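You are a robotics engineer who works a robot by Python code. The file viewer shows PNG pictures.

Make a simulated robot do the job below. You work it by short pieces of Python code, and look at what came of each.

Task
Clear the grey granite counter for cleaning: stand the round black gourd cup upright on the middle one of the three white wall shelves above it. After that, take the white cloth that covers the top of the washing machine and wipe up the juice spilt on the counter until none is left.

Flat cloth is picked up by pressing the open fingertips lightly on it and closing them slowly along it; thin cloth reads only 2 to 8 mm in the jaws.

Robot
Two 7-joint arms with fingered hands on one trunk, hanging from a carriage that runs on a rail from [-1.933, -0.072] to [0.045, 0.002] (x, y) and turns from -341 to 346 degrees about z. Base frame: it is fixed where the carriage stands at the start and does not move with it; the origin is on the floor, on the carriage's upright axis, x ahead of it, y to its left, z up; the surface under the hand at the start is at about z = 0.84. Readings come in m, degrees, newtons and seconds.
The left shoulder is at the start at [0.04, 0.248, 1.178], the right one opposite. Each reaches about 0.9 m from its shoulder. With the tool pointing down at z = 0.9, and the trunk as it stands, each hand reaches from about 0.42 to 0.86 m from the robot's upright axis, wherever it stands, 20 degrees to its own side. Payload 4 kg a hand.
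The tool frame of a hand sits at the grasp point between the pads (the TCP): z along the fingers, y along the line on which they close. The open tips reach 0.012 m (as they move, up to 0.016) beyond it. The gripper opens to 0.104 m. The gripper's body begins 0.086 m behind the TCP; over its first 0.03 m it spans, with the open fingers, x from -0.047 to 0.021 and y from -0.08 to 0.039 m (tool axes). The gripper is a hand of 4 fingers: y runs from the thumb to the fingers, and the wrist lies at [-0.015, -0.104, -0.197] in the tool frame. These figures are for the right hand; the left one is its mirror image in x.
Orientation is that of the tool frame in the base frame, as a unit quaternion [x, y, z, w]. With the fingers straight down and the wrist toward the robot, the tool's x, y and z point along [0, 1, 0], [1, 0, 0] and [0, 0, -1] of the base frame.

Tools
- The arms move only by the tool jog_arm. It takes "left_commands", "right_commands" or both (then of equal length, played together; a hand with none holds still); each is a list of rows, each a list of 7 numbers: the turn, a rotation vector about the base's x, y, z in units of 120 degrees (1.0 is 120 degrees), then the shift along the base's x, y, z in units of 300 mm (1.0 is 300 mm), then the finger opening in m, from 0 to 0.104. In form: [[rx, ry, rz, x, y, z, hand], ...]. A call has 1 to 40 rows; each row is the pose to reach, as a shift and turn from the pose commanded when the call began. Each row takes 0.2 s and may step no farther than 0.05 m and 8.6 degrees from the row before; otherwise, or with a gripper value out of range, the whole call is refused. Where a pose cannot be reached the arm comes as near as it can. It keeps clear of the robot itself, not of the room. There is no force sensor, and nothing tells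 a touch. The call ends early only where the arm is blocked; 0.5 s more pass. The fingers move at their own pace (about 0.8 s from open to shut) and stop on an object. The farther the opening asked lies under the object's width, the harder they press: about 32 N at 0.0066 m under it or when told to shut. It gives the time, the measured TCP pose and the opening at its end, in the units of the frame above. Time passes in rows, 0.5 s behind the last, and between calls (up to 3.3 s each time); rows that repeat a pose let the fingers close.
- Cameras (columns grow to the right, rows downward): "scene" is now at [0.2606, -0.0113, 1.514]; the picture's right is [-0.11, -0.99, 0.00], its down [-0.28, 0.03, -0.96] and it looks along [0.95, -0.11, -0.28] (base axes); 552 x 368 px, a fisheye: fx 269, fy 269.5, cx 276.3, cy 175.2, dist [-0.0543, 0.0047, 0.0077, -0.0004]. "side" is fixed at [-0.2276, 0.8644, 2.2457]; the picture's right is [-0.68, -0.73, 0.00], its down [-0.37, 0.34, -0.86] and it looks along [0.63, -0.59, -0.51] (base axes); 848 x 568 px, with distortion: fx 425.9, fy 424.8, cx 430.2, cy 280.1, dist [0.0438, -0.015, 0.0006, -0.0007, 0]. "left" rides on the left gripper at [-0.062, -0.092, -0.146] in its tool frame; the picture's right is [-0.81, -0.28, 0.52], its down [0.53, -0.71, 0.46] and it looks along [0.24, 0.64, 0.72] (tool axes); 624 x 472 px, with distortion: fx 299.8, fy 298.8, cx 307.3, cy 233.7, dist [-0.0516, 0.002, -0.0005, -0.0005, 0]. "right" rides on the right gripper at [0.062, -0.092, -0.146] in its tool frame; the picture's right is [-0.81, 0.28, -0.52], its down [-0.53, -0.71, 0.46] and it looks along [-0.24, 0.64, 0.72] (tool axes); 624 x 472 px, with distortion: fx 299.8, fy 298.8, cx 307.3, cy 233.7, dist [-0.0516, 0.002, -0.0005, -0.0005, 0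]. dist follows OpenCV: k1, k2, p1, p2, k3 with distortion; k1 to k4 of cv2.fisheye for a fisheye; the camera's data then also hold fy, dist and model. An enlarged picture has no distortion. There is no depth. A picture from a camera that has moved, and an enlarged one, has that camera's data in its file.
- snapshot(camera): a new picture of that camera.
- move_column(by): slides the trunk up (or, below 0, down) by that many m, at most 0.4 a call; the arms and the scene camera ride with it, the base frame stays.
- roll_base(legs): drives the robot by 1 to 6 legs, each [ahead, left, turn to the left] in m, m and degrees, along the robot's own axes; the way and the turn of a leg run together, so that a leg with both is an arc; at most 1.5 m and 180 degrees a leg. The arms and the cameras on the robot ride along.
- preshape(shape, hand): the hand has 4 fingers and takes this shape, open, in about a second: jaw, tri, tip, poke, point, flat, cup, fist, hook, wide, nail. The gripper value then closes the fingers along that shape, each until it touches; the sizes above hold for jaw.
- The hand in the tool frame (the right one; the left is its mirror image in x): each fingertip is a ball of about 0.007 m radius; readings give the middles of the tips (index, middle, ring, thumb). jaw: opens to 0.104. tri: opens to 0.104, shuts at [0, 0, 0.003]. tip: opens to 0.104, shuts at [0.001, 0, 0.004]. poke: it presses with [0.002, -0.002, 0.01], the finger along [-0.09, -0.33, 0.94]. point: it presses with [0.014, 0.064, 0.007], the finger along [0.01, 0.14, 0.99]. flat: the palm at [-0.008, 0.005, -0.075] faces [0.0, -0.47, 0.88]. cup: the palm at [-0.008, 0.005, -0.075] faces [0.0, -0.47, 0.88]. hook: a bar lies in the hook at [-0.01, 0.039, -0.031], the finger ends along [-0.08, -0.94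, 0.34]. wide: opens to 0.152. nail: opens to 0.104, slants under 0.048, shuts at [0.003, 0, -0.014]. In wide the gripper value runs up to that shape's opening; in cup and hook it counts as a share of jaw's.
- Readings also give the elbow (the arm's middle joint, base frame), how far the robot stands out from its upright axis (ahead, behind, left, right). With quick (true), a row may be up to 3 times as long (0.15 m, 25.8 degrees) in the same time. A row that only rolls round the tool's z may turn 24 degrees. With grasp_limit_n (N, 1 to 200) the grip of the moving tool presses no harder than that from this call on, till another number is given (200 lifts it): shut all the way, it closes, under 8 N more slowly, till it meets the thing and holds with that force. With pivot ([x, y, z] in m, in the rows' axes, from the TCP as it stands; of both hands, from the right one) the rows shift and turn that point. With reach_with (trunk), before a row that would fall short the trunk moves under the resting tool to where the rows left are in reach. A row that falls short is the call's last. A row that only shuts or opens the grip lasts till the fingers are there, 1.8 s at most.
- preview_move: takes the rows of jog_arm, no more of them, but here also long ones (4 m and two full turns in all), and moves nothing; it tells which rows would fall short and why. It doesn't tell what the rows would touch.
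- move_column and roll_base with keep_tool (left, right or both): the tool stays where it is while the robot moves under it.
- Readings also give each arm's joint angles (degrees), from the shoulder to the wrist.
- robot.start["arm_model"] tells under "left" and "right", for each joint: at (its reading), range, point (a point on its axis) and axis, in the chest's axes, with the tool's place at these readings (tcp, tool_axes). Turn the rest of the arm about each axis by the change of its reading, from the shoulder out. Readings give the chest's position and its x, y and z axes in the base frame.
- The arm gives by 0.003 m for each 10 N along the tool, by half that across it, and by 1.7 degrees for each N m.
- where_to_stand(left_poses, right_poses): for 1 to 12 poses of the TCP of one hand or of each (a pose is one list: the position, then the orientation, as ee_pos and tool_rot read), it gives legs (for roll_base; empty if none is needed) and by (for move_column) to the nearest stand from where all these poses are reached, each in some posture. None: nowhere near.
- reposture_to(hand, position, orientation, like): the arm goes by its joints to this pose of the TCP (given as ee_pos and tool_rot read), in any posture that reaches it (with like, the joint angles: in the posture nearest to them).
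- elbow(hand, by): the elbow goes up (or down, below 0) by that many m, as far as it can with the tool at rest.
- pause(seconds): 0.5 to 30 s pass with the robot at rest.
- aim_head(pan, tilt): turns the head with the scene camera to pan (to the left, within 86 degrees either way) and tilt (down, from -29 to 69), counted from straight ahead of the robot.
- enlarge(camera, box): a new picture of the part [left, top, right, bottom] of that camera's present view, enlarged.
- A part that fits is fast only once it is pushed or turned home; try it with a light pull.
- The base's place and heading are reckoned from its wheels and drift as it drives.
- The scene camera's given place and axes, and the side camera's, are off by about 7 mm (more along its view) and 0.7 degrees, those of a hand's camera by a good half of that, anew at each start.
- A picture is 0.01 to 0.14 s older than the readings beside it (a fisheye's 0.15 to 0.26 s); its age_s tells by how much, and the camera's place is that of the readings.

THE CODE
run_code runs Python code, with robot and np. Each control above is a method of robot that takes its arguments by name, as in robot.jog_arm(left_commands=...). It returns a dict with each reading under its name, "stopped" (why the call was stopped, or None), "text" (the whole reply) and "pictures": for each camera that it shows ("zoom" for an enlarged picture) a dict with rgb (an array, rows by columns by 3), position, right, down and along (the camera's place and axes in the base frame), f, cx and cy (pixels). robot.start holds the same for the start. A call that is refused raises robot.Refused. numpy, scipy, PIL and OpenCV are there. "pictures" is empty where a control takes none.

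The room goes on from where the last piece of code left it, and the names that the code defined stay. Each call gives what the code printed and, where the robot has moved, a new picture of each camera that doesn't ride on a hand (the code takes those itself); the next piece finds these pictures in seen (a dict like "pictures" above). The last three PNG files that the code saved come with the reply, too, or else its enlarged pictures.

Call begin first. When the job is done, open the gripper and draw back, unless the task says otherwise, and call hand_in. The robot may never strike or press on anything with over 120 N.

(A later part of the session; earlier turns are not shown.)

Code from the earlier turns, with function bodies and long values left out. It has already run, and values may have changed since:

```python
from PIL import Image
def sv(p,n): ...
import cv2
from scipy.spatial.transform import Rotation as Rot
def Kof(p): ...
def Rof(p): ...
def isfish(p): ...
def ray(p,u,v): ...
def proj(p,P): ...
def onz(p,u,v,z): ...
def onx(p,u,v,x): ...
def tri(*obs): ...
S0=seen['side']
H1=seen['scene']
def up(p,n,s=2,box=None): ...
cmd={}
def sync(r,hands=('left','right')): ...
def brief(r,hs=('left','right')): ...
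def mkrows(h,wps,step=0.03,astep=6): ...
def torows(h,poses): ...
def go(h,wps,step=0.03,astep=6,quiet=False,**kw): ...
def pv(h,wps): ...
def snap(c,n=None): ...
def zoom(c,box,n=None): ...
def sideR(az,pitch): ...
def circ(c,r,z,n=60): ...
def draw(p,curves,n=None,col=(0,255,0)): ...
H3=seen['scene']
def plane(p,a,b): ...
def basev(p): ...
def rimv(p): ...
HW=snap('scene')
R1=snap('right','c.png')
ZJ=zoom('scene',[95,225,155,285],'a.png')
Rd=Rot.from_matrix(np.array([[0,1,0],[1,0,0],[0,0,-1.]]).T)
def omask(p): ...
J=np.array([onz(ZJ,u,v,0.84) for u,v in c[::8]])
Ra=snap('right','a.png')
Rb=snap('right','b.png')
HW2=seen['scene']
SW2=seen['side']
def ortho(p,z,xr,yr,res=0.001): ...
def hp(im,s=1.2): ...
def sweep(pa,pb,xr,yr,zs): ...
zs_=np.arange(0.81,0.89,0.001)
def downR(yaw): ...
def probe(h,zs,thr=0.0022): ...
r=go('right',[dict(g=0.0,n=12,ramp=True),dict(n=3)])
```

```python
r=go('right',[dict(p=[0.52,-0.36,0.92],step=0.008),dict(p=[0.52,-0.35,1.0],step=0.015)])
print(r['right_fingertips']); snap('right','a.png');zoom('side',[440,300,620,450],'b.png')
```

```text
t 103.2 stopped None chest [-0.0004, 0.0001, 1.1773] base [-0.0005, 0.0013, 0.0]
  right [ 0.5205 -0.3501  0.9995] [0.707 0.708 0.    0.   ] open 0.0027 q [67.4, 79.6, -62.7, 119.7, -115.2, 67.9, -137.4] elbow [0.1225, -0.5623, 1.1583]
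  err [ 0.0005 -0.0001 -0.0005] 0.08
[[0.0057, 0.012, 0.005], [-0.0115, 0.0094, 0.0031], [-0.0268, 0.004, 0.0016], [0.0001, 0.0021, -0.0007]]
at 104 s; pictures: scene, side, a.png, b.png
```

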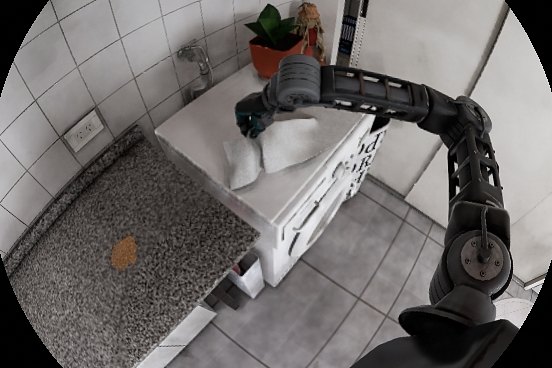

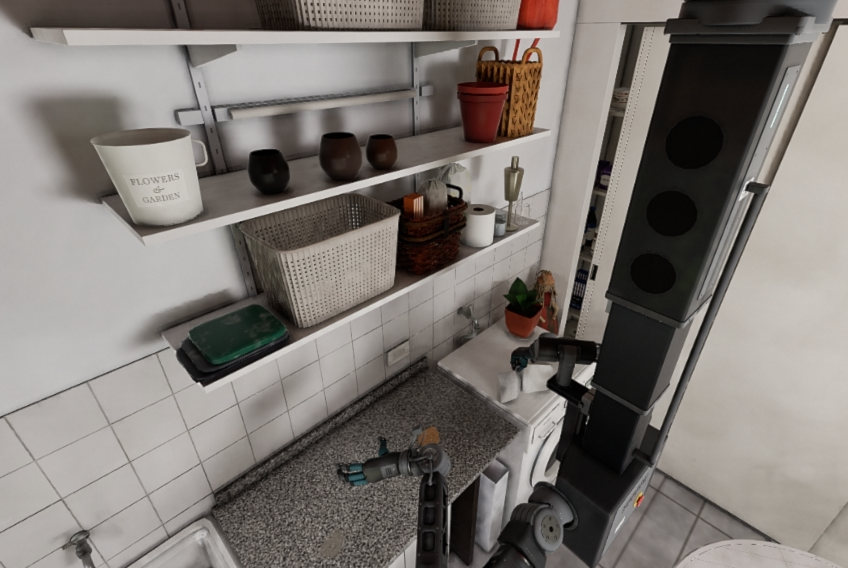

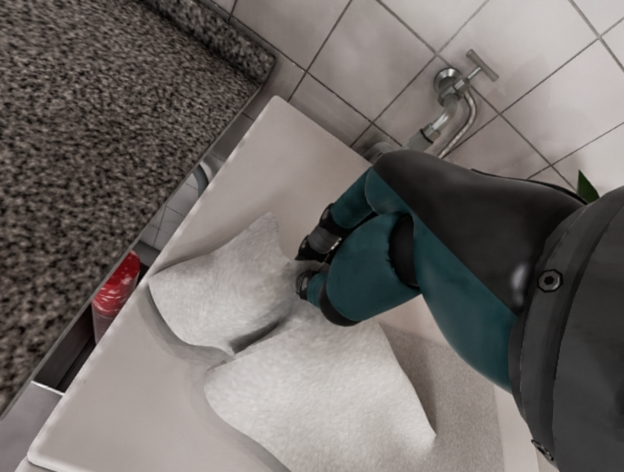

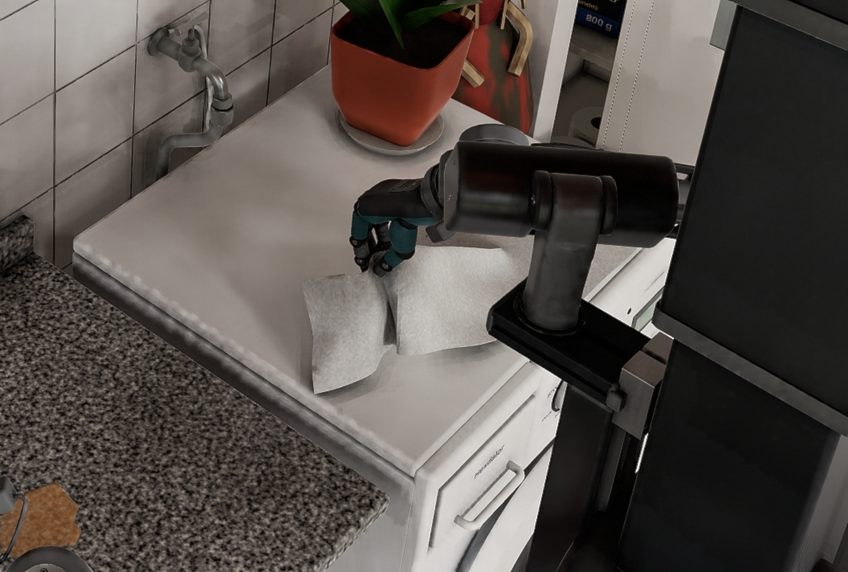

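```python
zoom('right',[240,190,400,350],'a.png');zoom('scene',[220,85,300,165],'b.png');zoom('side',[495,340,555,390],'c.png')
pv('right',[dict(p=[0.56,-0.1,0.99]),dict(p=[0.63,0.08,0.95],R=downR(10)),dict(p=[0.69,0.13,0.85]),dict(p=[0.57,0.13,0.85]),dict(p=[0.57,0.0,0.85]),dict(p=[0.69,0.0,0.85])])
```

```text
every row is in reach
right fingertips at the last pose, as now bent (base frame): [[0.7, 0.008, 0.844], [0.701, -0.011, 0.846], [0.698, -0.026, 0.848], [0.692, 0.0, 0.85]]
at 104 s; pictures: scene, side, a.png, b.png, c.png
```

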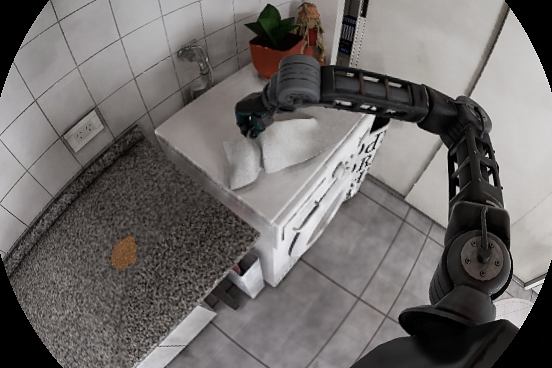

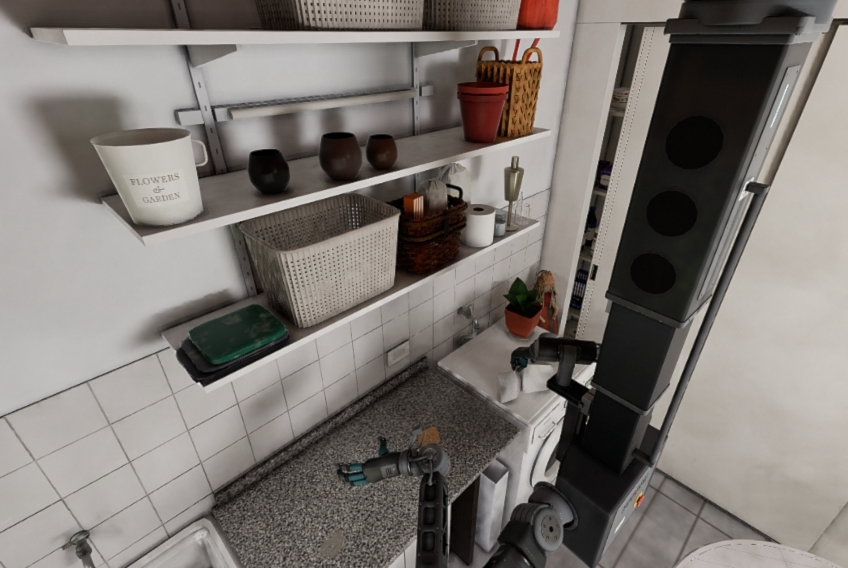

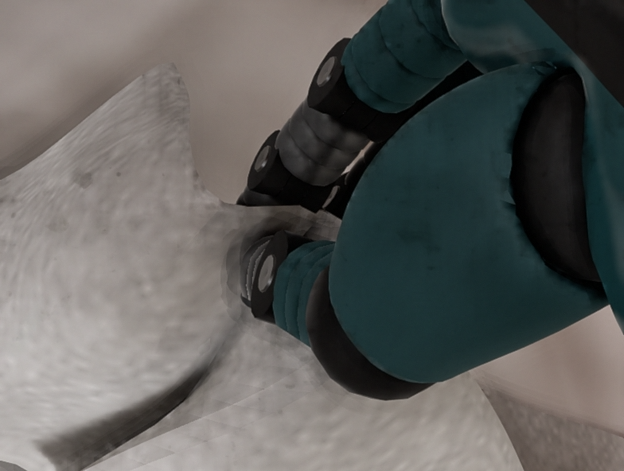

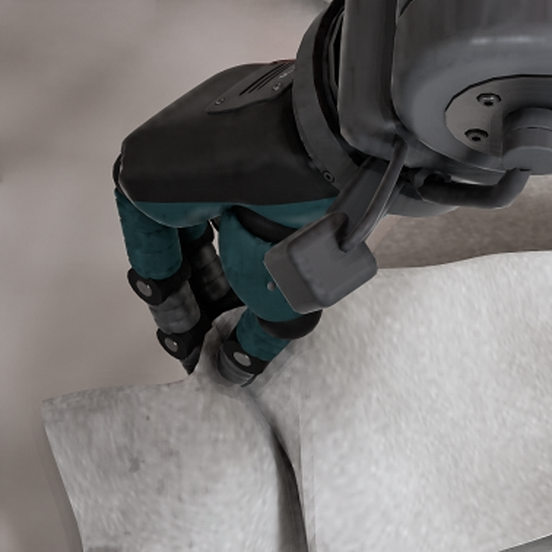

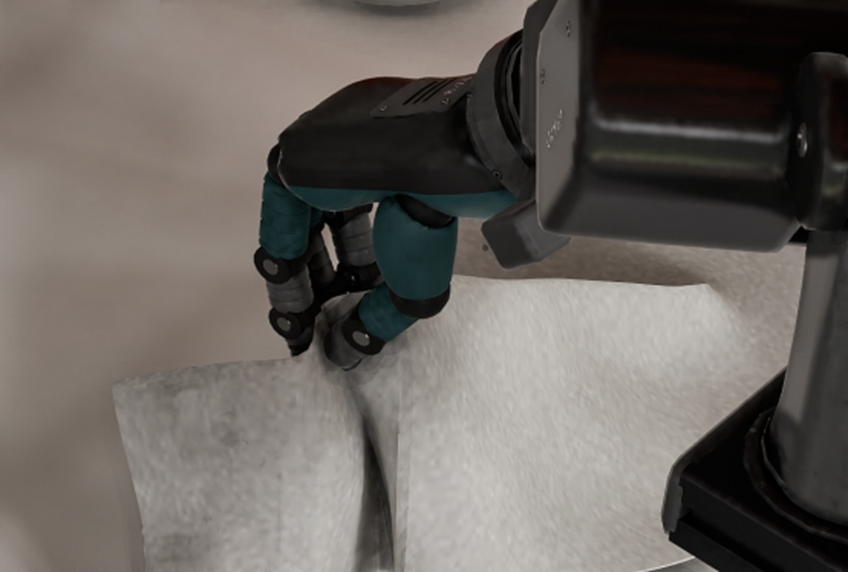

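```python
robot.aim_head(pan=-10,tilt=55)
r=go('right',[dict(p=[0.57,-0.2,1.02],step=0.02),dict(p=[0.635,0.08,1.0],R=downR(10),step=0.02)])
print(r['right_fingertips']); snap('right','a.png');zoom('side',[380,340,560,490],'b.png')
```

```text
t 110.4 stopped None chest [-0.0004, -0.0, 1.1774] base [-0.0005, 0.0013, 0.0]
  right [0.6332 0.0787 1.0006] [0.643 0.766 0.    0.003] open 0.0027 q [82.8, 7.0, -77.2, 74.7, -131.0, 78.5, -123.5] elbow [0.3638, -0.2579, 1.1457]
  err [-0.0018 -0.0013  0.0006] 0.34
[[0.0057, 0.012, 0.005], [-0.0115, 0.0094, 0.0031], [-0.0268, 0.004, 0.0016], [0.0001, 0.0021, -0.0007]]
at 112 s; pictures: scene, side, a.png, b.png
```

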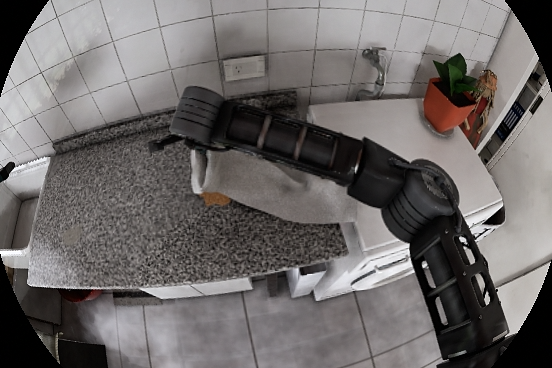

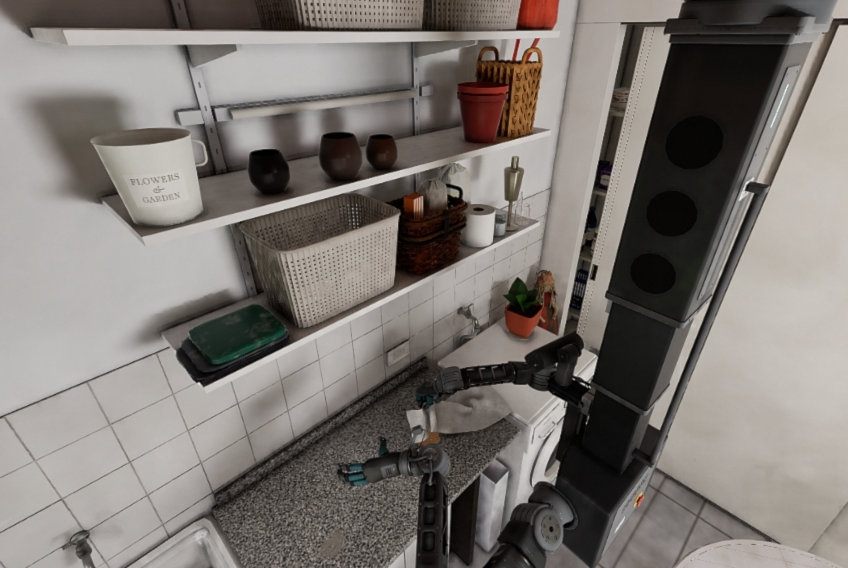

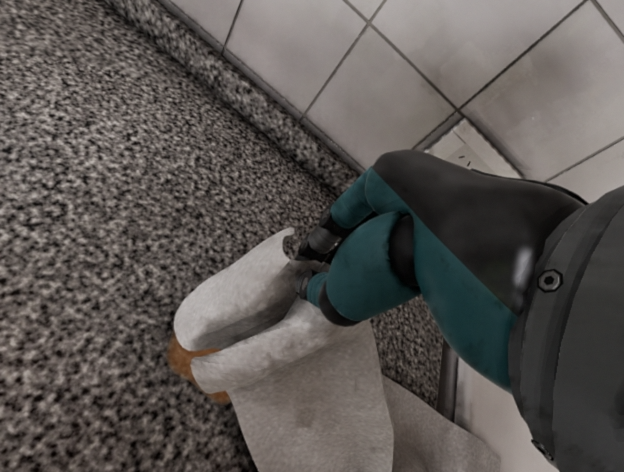

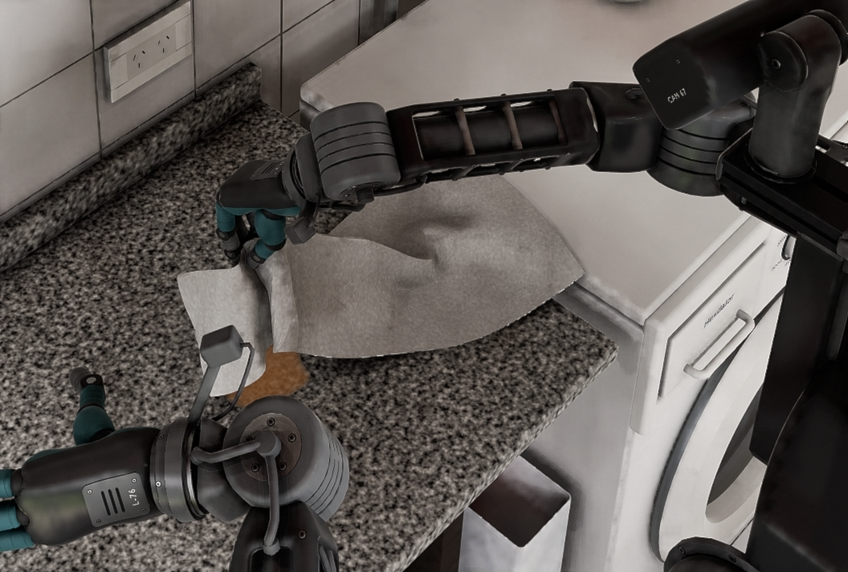

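```python
cmd['left']['g']=0.104
pv('left',[dict(p=[0.48,0.50,1.15]),dict(p=[0.52,0.47,1.02],R=downR(-45))])
r=go('left',[dict(p=[0.48,0.50,1.15]),dict(p=[0.52,0.47,1.02],R=downR(-45))])
r=go('right',[dict(p=[0.635,0.09,0.93],step=0.012),dict(p=[0.635,0.075,0.875],step=0.01)])
snap('right','a.png');zoom('side',[380,360,530,490],'b.png');snap('left','c.png')
```

```text
every row is in reach
left fingertips at the last pose, as now bent (base frame): [[0.564, 0.417, 1.021], [0.576, 0.429, 1.02], [0.589, 0.44, 1.024], [0.472, 0.517, 1.022]]
t 119.8 stopped None chest [0.0003, 0.0009, 1.1744] base [-0.0005, 0.0013, 0.0]
  left [0.5196 0.4702 1.0176] [0.923 0.384 0.    0.005] open 0.0978 q [-40.8, 98.7, 41.2, 90.9, 122.1, -61.4, -44.7] elbow [0.1017, 0.5662, 1.2118]
  err [-0.0004  0.0002 -0.0024] 0.6
t 122.9 stopped None chest [0.0005, 0.0011, 1.1747] base [-0.0005, 0.0013, 0.0]
  right [0.6332 0.0742 0.8734] [0.642 0.767 0.001 0.002] open 0.0027 q [73.2, 7.7, -83.1, 72.6, -139.0, 68.6, -119.8] elbow [0.3526, -0.2635, 1.0896]
  err [-0.0018 -0.0008 -0.0016] 0.29
at 125 s; pictures: scene, side, a.png, b.png, c.png
```

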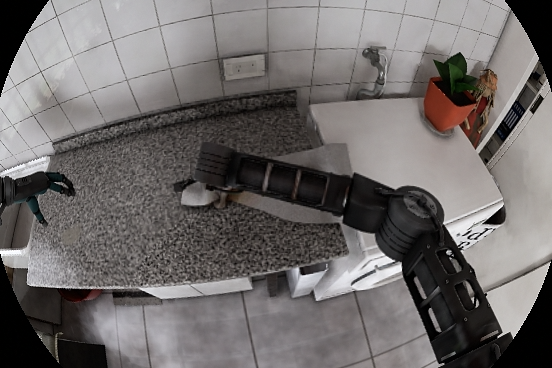

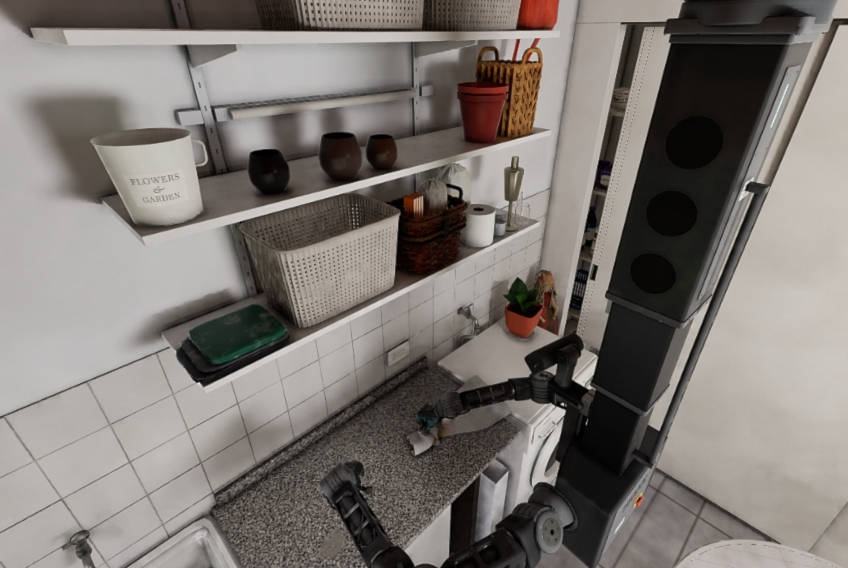

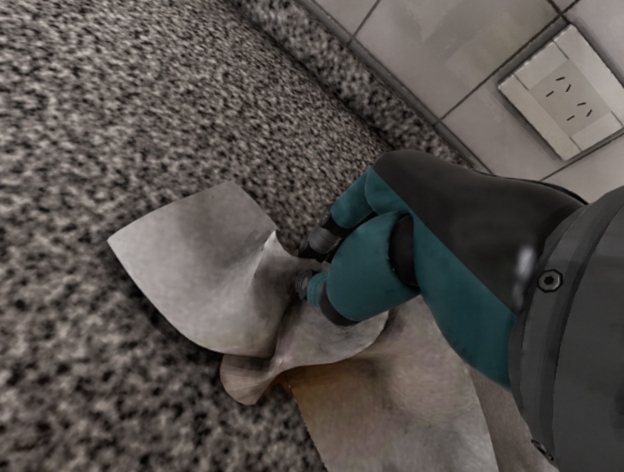

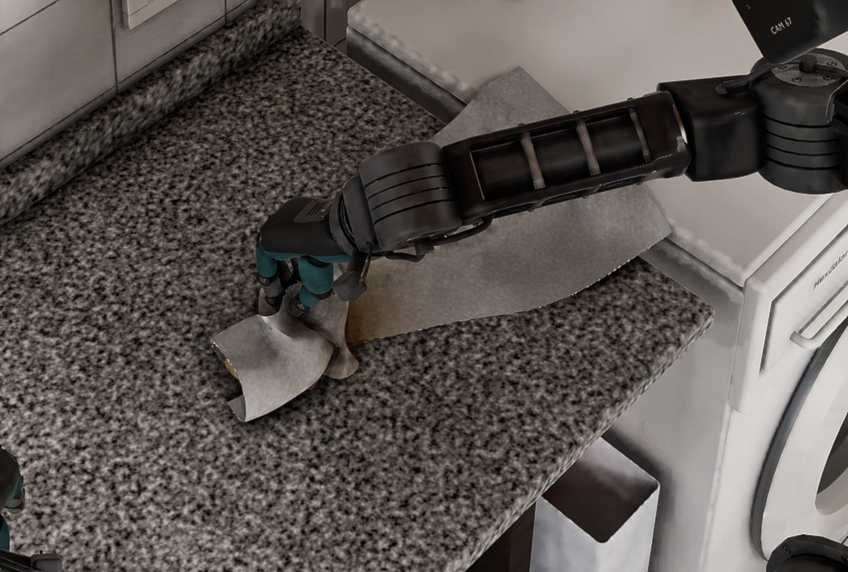

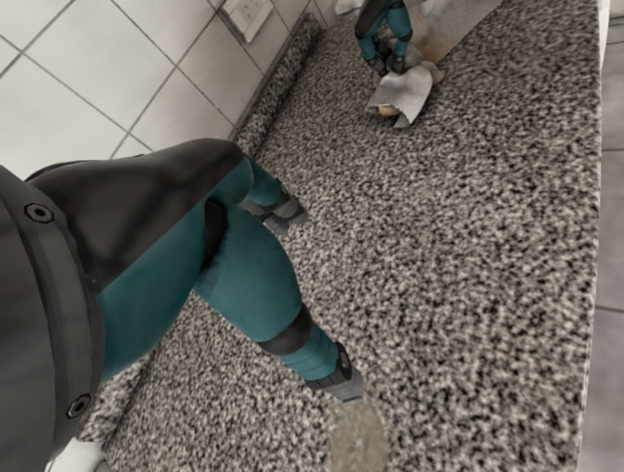

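```python
r=probe('right',np.arange(0.871,0.845,-0.002),thr=0.0025)
snap('right','a.png');zoom('left',[320,0,500,160],'b.png')
```

```text
0.871 [0.6338, 0.0731, 0.8697] -0.0013 [0.642, 0.767, 0.001, 0.002] 0.0027 [0.005, 0.0031, 0.0016, -0.0013] 1.1747
0.869 [0.6346, 0.0738, 0.8672] -0.0018 [0.642, 0.767, 0.0, 0.003] 0.0027 [0.005, 0.0031, 0.0016, -0.0013] 1.1747
0.867 [0.6347, 0.0742, 0.8665] -0.0005 [0.642, 0.767, 0.0, 0.003] 0.0027 [0.005, 0.0031, 0.0016, -0.0013] 1.1747
0.865 [0.6344, 0.0747, 0.8632] -0.0018 [0.642, 0.767, 0.0, 0.003] 0.0027 [0.005, 0.0031, 0.0016, -0.0013] 1.1747
0.863 [0.634, 0.0745, 0.8617] -0.0013 [0.642, 0.767, 0.0, 0.003] 0.0027 [0.005, 0.0031, 0.0016, -0.0013] 1.1747
0.861 [0.634, 0.0749, 0.8597] -0.0013 [0.642, 0.767, 0.0, 0.003] 0.0027 [0.005, 0.0031, 0.0016, -0.0013] 1.1747
0.859 [0.6341, 0.0744, 0.8581] -0.0009 [0.642, 0.767, 0.0, 0.003] 0.0027 [0.005, 0.0031, -0.0008, -0.0013] 1.1747
0.857 [0.6353, 0.0747, 0.8562] -0.0008 [0.642, 0.767, 0.001, 0.003] 0.0027 [0.005, 0.0031, 0.0006, -0.0013] 1.1747
0.855 [0.6354, 0.0758, 0.8553] 0.0003 [0.642, 0.767, 0.002, 0.003] 0.0027 [0.005, 0.0031, 0.0006, -0.0013] 1.1747
0.853 [0.6356, 0.0757, 0.8548] 0.0018 [0.642, 0.767, 0.001, 0.003] 0.0027 [0.005, 0.0031, 0.0009, -0.0013] 1.1749
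at 138 s; pictures: scene, side, a.png, b.png
```

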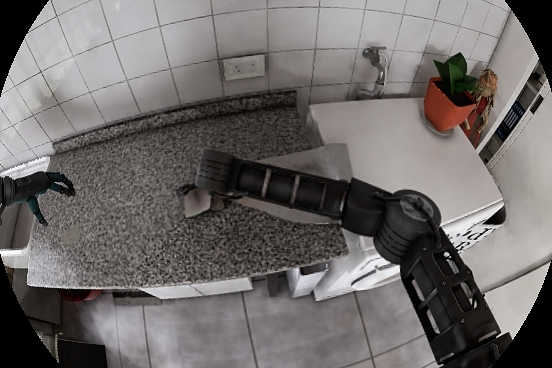

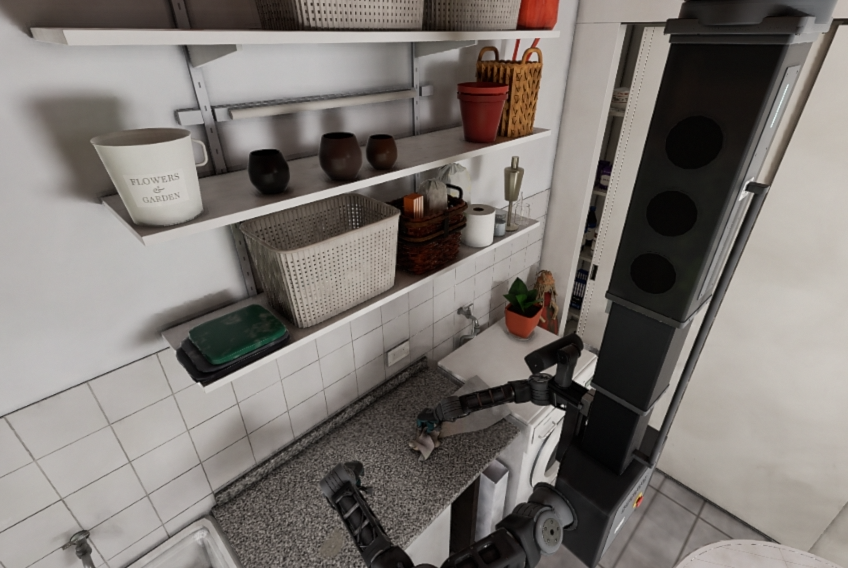

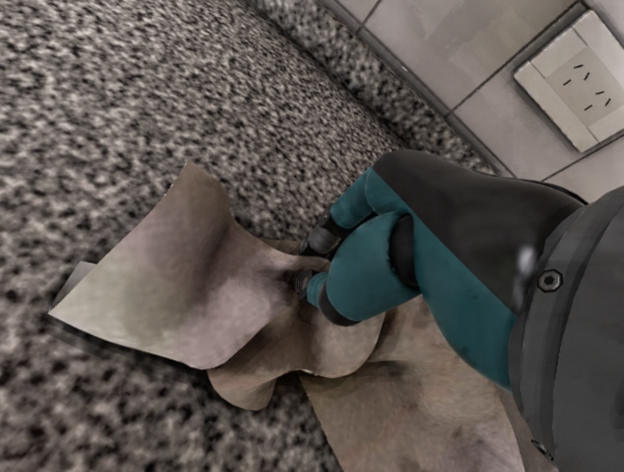

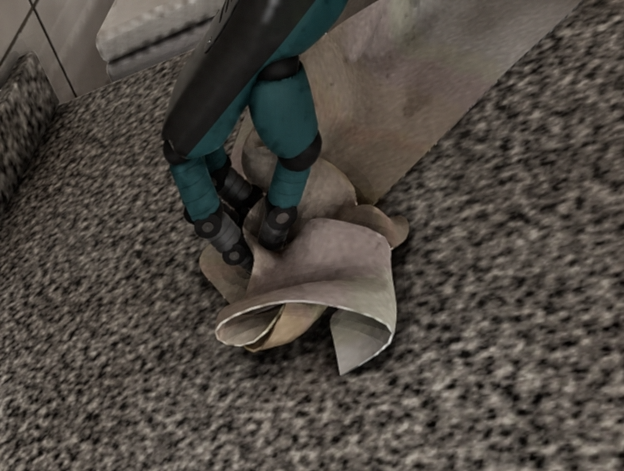

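```python
zw=0.854
w=[dict(p=[0.635,0.02,zw])]
for i,y in enumerate((0.02,0.045,0.07,0.095,0.12)):
    a,b=(0.58,0.685) if i%2==0 else (0.685,0.58)
    w+=[dict(p=[a,y,zw]),dict(p=[b,y,zw])]
r=go('right',w,step=0.014)
print(r['right_fingertips'])
snap('right','a.png');zoom('left',[300,0,500,180],'b.png')
```

```text
t 152.6 stopped None chest [0.0001, -0.0012, 1.173] base [-0.0005, 0.0013, 0.0]
  right [0.6848 0.1206 0.8554] [ 0.642  0.766  0.002 -0.002] open 0.0027 q [76.0, -8.3, -86.8, 43.7, -131.7, 57.7, -127.8] elbow [0.3489, -0.1686, 1.1005]
  err [-0.0002  0.0006  0.0014] 0.33
[[0.0057, 0.012, 0.005], [-0.0115, 0.0094, 0.0031], [-0.0272, 0.0044, -0.0005], [0.0001, 0.0032, -0.0013]]
at 154 s; pictures: scene, side, a.png, b.png
```

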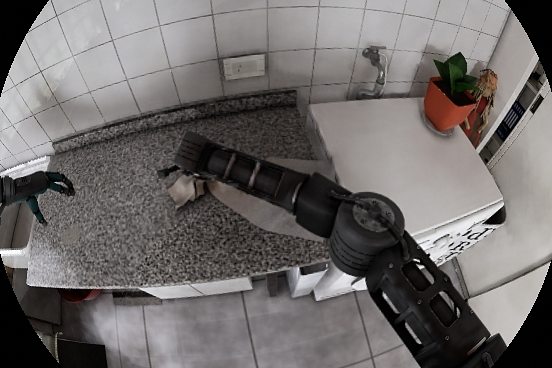

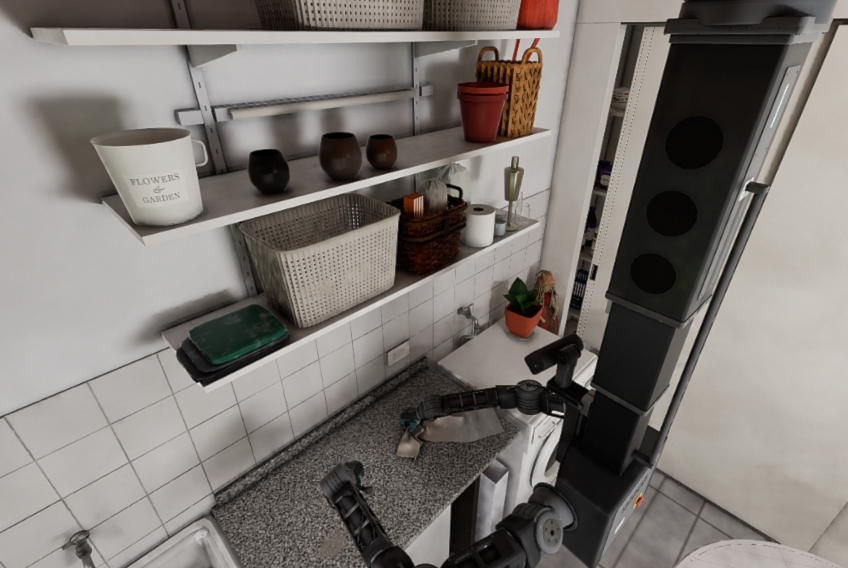

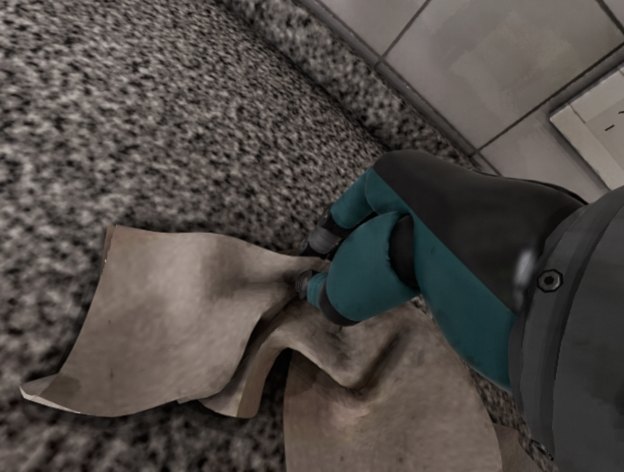

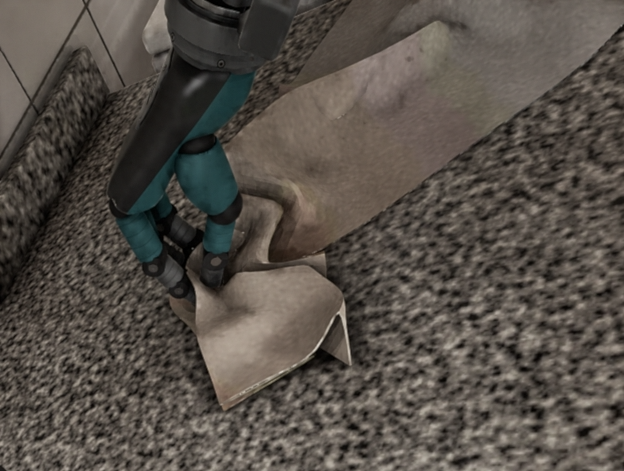

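```python
w=[]
for i,x in enumerate((0.675,0.65,0.625,0.60)):
    a,b=(0.125,0.015) if i%2==0 else (0.015,0.125)
    w+=[dict(p=[x,a,zw]),dict(p=[x,b,zw])]
w+=[dict(p=[0.63,0.07,zw])]
r=go('right',w,step=0.014)
r=go('right',[dict(p=[0.63,0.06,0.95],step=0.015),dict(p=[0.60,0.0,1.10],step=0.02),dict(p=[0.56,-0.13,1.17],step=0.02,R=downR(5))])
print(r['right_fingertips'])
Rc=snap('right','a.png');Lc=zoom('left',[300,0,520,180],'b.png');Sc=zoom('side',[370,380,520,490],'c.png')
```

```text
t 166.2 stopped None chest [0.0002, -0.001, 1.1728] base [-0.0005, 0.0013, 0.0]
  right [0.6304 0.0718 0.8544] [ 0.642  0.767  0.004 -0.002] open 0.0025 q [74.0, 8.8, -87.2, 73.5, -137.8, 65.7, -116.8] elbow [0.3563, -0.2674, 1.0835]
  err [0.0004 0.0018 0.0004] 0.53
t 171.8 stopped None chest [0.0003, 0.0004, 1.1769] base [-0.0005, 0.0013, 0.0]
  right [ 0.5607 -0.1308  1.1707] [0.676 0.737 0.001 0.   ] open 0.0025 q [94.3, 39.5, -65.4, 103.3, -111.9, 95.1, -126.9] elbow [0.3031, -0.4348, 1.2094]
  err [ 0.0007 -0.0008  0.0007] 0.13
[[0.0057, 0.012, 0.005], [-0.0115, 0.0094, 0.0031], [-0.0269, 0.0041, 0.0014], [0.0001, 0.0032, -0.0013]]
at 174 s; pictures: scene, side, a.png, b.png, c.png
```

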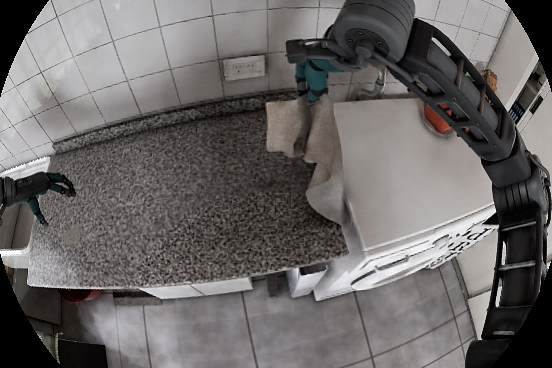

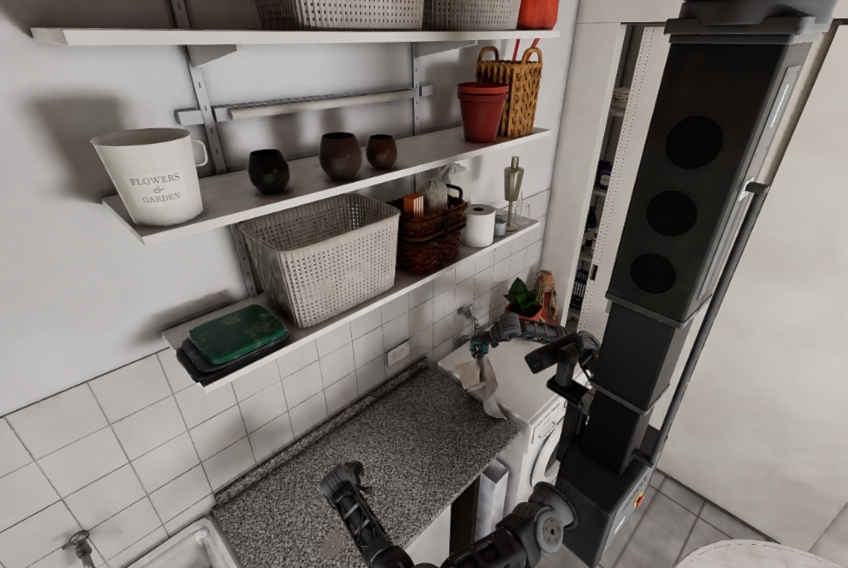

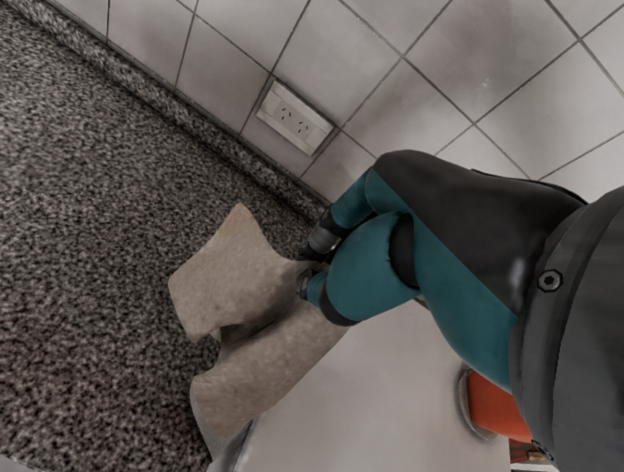

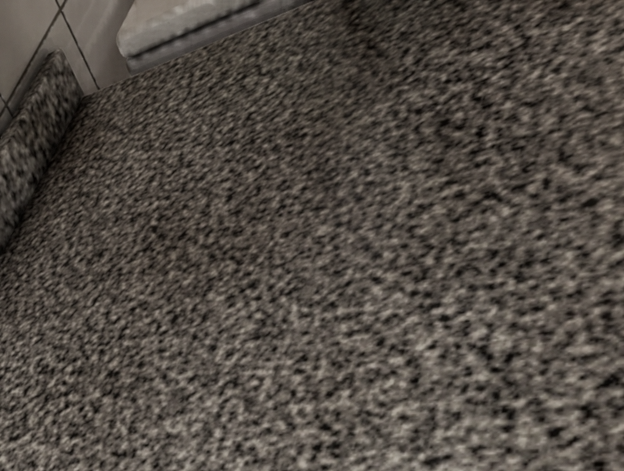

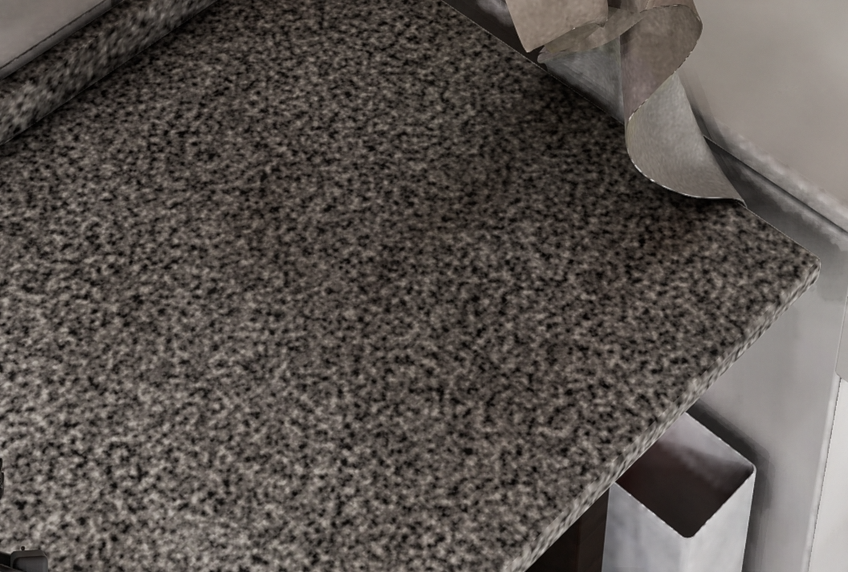

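```python
def chroma(p,s=3):
    f=cv2.GaussianBlur(p['rgb'].astype(np.float32),(0,0),s);return (f[...,0]-f[...,2])/(f.mean(2)+5)
uv=proj(seen['scene'],[0.633,0.07,0.84])[0];print(uv)
Zq=zoom('scene',[uv[0]-50,uv[1]-50,uv[0]+50,uv[1]+50])
c=chroma(Zq,4);print('now',np.percentile(c,[1,50,99,100]),'juice was',np.percentile(chroma(ZJ,4)[omask(ZJ)],[5,50]))
im=draw(Zq,[J]);cm=cv2.applyColorMap(np.clip((c+0.05)/0.4*255,0,255).astype(np.uint8),cv2.COLORMAP_JET)[...,::-1]
Image.fromarray(np.hstack([im,cm])).save('a.png')
c=chroma(Sc,4);print('side',np.percentile(c[250:450,100:550],[1,50,99,100]))
zoom('side',[440,330,540,430],'b.png');zoom('scene',[255,80,385,250],'c.png')
```

```text
[220.2077 190.1635]
now [0.07   0.1064 0.1507 0.17  ] juice was [0.468  0.6775]
side [0.1163 0.1533 0.1858 0.2042]
at 178 s; pictures: a.png, b.png, c.png
```

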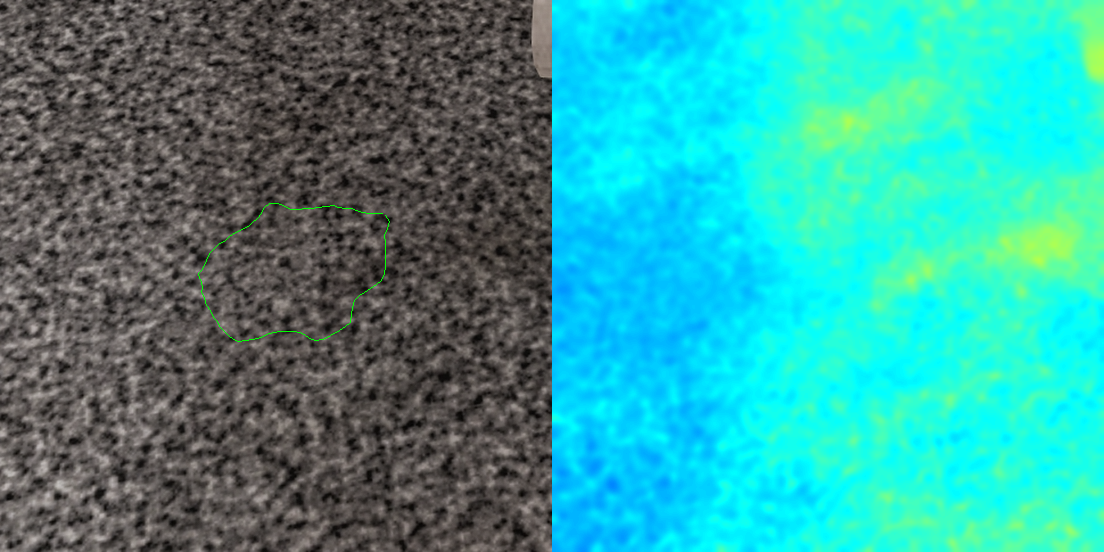

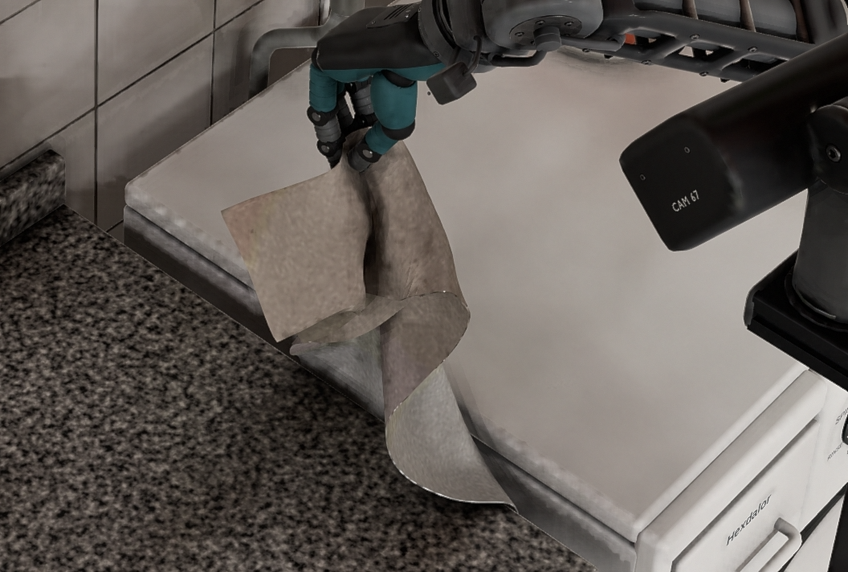

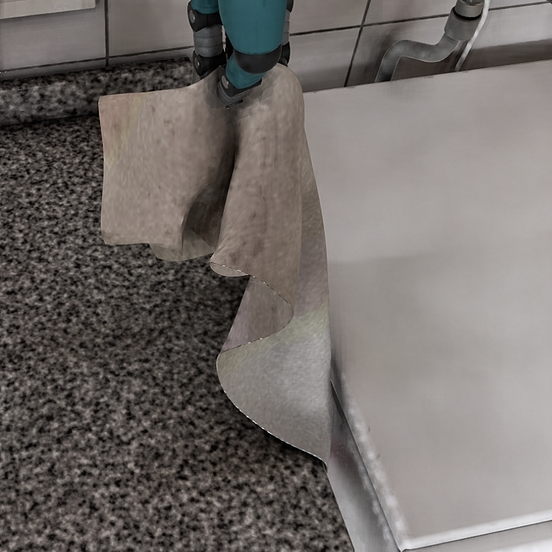

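```python
Hn=snap('scene');Sn=snap('side')
def cmap(p,xr=(0.42,0.9),yr=(-0.2,0.35),res=0.0015,s=5):
    o=ortho(p,0.84,xr,yr,res);c=chroma(dict(rgb=o),s);c=c-np.median(c)
    return cv2.applyColorMap(np.clip((c+0.08)/0.2*255,0,255).astype(np.uint8),cv2.COLORMAP_JET)[...,::-1]
Image.fromarray(np.vstack([np.hstack([cmap(H1),cmap(HW2),cmap(Hn)]),np.hstack([cmap(SW2),cmap(H3 if False else S0),cmap(Sn)])])).save('a.png')
```

```text
at 180 s; pictures: a.png
```

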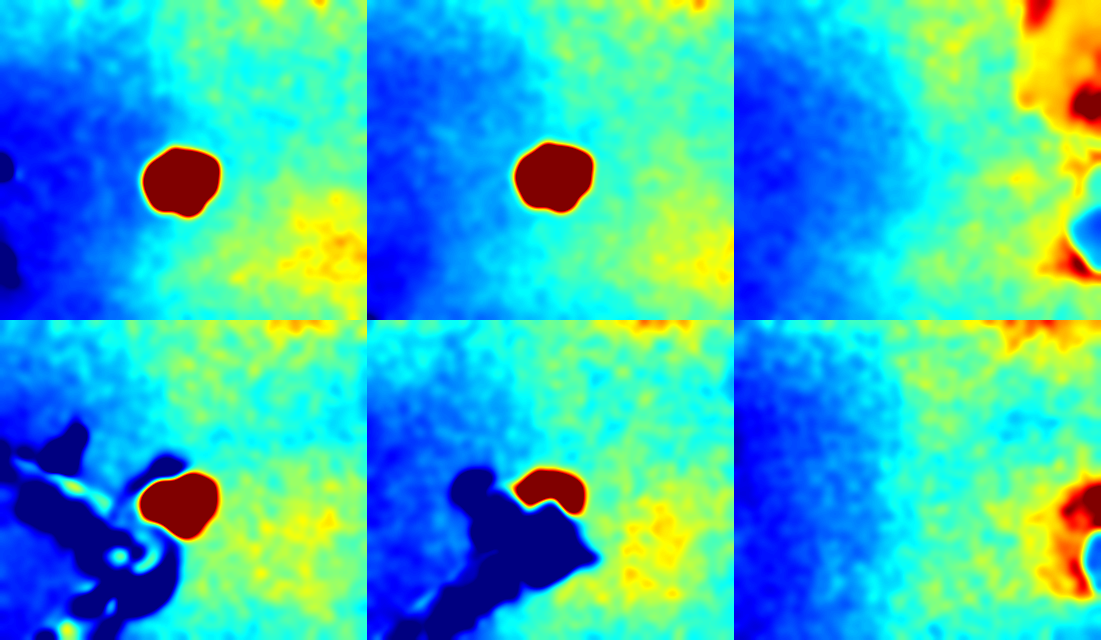

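```python
print('wall floor line',onz(HW,365,177,0),onz(HW,402,197,0),onz(HW,440,224,0))
print('plant leaves',tri((HW2,244,24),(SW2,503,295)),tri((HW2,269,4),(SW2,519,277)),tri((HW2,297,20),(SW2,538,293)))
r=go('left',[dict(p=[0.47,0.47,1.02])],quiet=True)
r=go('right',[dict(p=[0.52,-0.19,1.19],step=0.012,R=downR(0))])
robot.aim_head(pan=-45,tilt=50)
r=robot.move_column(by=0.12);brief(r);print(r['stands out'])
zoom('side',[430,280,590,440],'a.png')
r=robot.move_column(by=0.12);brief(r);sync(r)
zoom('side',[430,260,590,440],'b.png')
```

```text
wall floor line [ 0.3847 -1.2132 -0.    ] [ 0.088  -1.2458  0.    ] [-0.2579 -1.2419  0.    ]
plant leaves (array([ 0.857 , -0.6528,  1.0893]), [0.0079, 0.0079]) (array([ 0.8747, -0.8024,  1.1259]), [0.0065, 0.0065]) (array([ 0.7383, -0.7887,  1.0948]), [0.0092, 0.0092])
t 185.4 stopped None chest [0.0004, 0.0004, 1.1769] base [-0.0005, 0.0013, 0.0]
  right [ 0.5193 -0.1904  1.1887] [ 0.707  0.707  0.001 -0.001] open 0.0025 q [95.2, 49.4, -61.8, 111.6, -107.7, 99.8, -124.3] elbow [0.2705, -0.4769, 1.2179]
  err [-0.0007 -0.0004 -0.0013] 0.16
t 189.4 stopped None chest [-0.0005, -0.0001, 1.2915] base [-0.0005, 0.0013, 0.0]
  left [0.4686 0.4709 1.1366] [ 0.923  0.385 -0.002  0.001] open 0.0978 q [-36.0, 86.1, 44.9, 100.6, 111.2, -69.7, -39.0] elbow [0.0572, 0.5758, 1.2799]
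  right [ 0.5191 -0.1908  1.3072] [ 0.707  0.707  0.001 -0.001] open 0.0025 q [96.2, 49.3, -62.3, 111.1, -107.2, 99.9, -124.5] elbow [0.2725, -0.4771, 1.3306]
[0.57, 0.094, 0.642, 0.555]
t 192.7 stopped None chest [-0.0008, 0.001, 1.4104] base [-0.0005, 0.0013, 0.0]
  left [0.4686 0.4712 1.2575] [ 0.923  0.385 -0.002  0.001] open 0.0978 q [-36.5, 86.2, 45.4, 100.6, 111.3, -69.7, -38.9] elbow [0.0561, 0.5702, 1.4002]
  right [ 0.52   -0.1907  1.4285] [ 0.707  0.707  0.    -0.001] open 0.0025 q [96.4, 49.3, -62.4, 111.0, -107.0, 99.9, -124.5] elbow [0.2676, -0.4784, 1.4501]
at 194 s; pictures: scene, side, a.png, b.png
```

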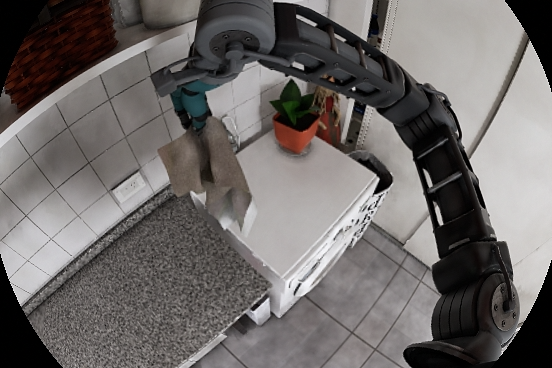

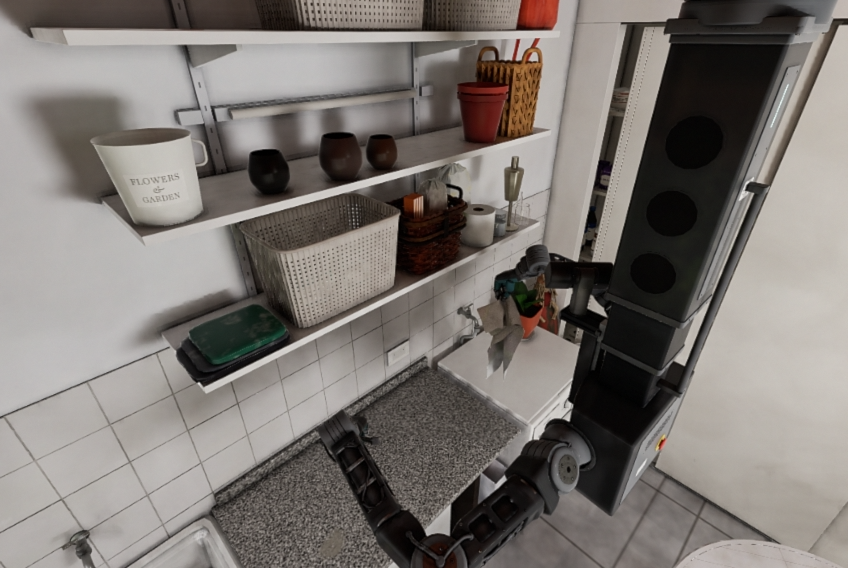

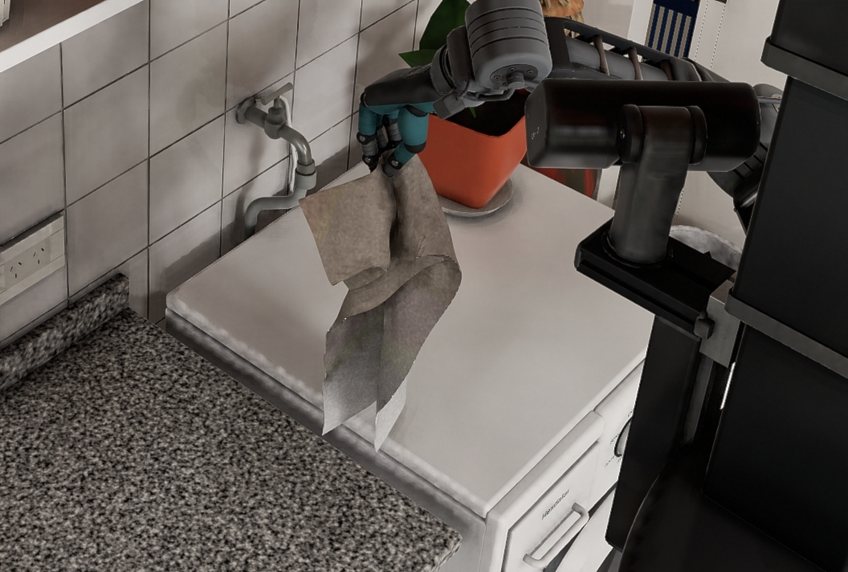

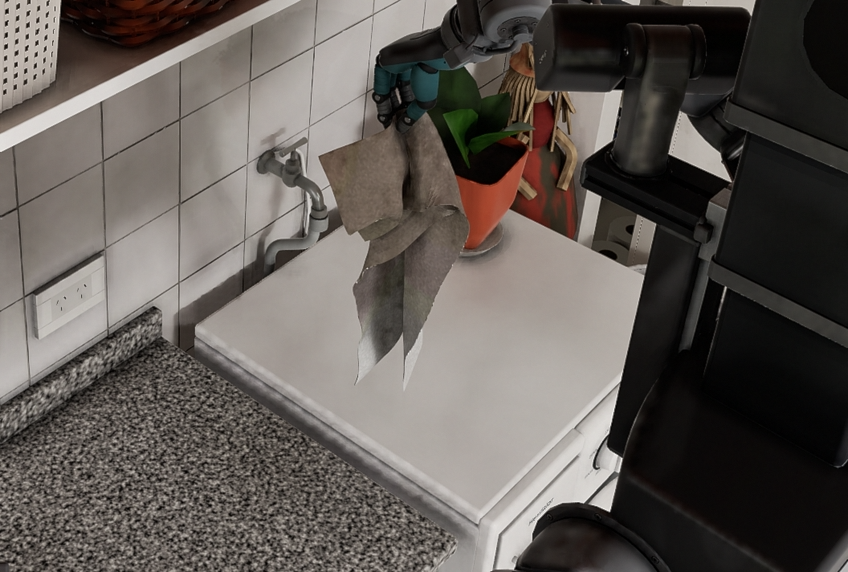

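```python
robot.aim_head(pan=25,tilt=60)
Hq=snap('scene')
Lq=snap('left'); uv=proj(Lq,[0.533,0.576,0.84])[0];print(uv)
zoom('left',[max(0,uv[0]-70),min(332,uv[1]-70),max(0,uv[0]-70)+140,min(332,uv[1]-70)+140],'a.png')
zoom('side',[200,350,540,568],'b.png')
uv=proj(Hq,[0.633,0.07,0.84])[0]
zoom('scene',[uv[0]-70,uv[1]-70,uv[0]+70,uv[1]+70],'c.png')
for yy in (-0.72,-0.78):
    pv('right',[dict(p=[0.51,-0.45,1.40]),dict(p=[0.51,yy,1.39]),dict(p=[0.51,yy,1.33]),dict(p=[0.51,yy+0.2,1.15])])
```

```text
[381.1908 416.2196]
right hand would fall short: row 2, 3, 4 (row 2: joint 7 at its end (1 is at the shoulder); short by 0.181 m and 0.0 degrees; another posture of the arm reaches the last pose; with reach_with the robot looks for a place from which the rows are in reach)
right fingertips at the last pose, as now bent (base frame): [[0.522, -0.514, 1.145], [0.519, -0.532, 1.147], [0.514, -0.547, 1.149], [0.513, -0.52, 1.151]]
right hand would fall short: row 2, 3, 4 (row 2: joint 7 at its end (1 is at the shoulder); short by 0.241 m and 0.0 degrees; another posture of the arm reaches the last pose; with reach_with the robot looks for a place from which the rows are in reach)
right fingertips at the last pose, as now bent (base frame): [[0.522, -0.574, 1.145], [0.519, -0.592, 1.147], [0.514, -0.607, 1.149], [0.513, -0.58, 1.151]]
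at 202 s; pictures: scene, side, a.png, b.png, c.png
```

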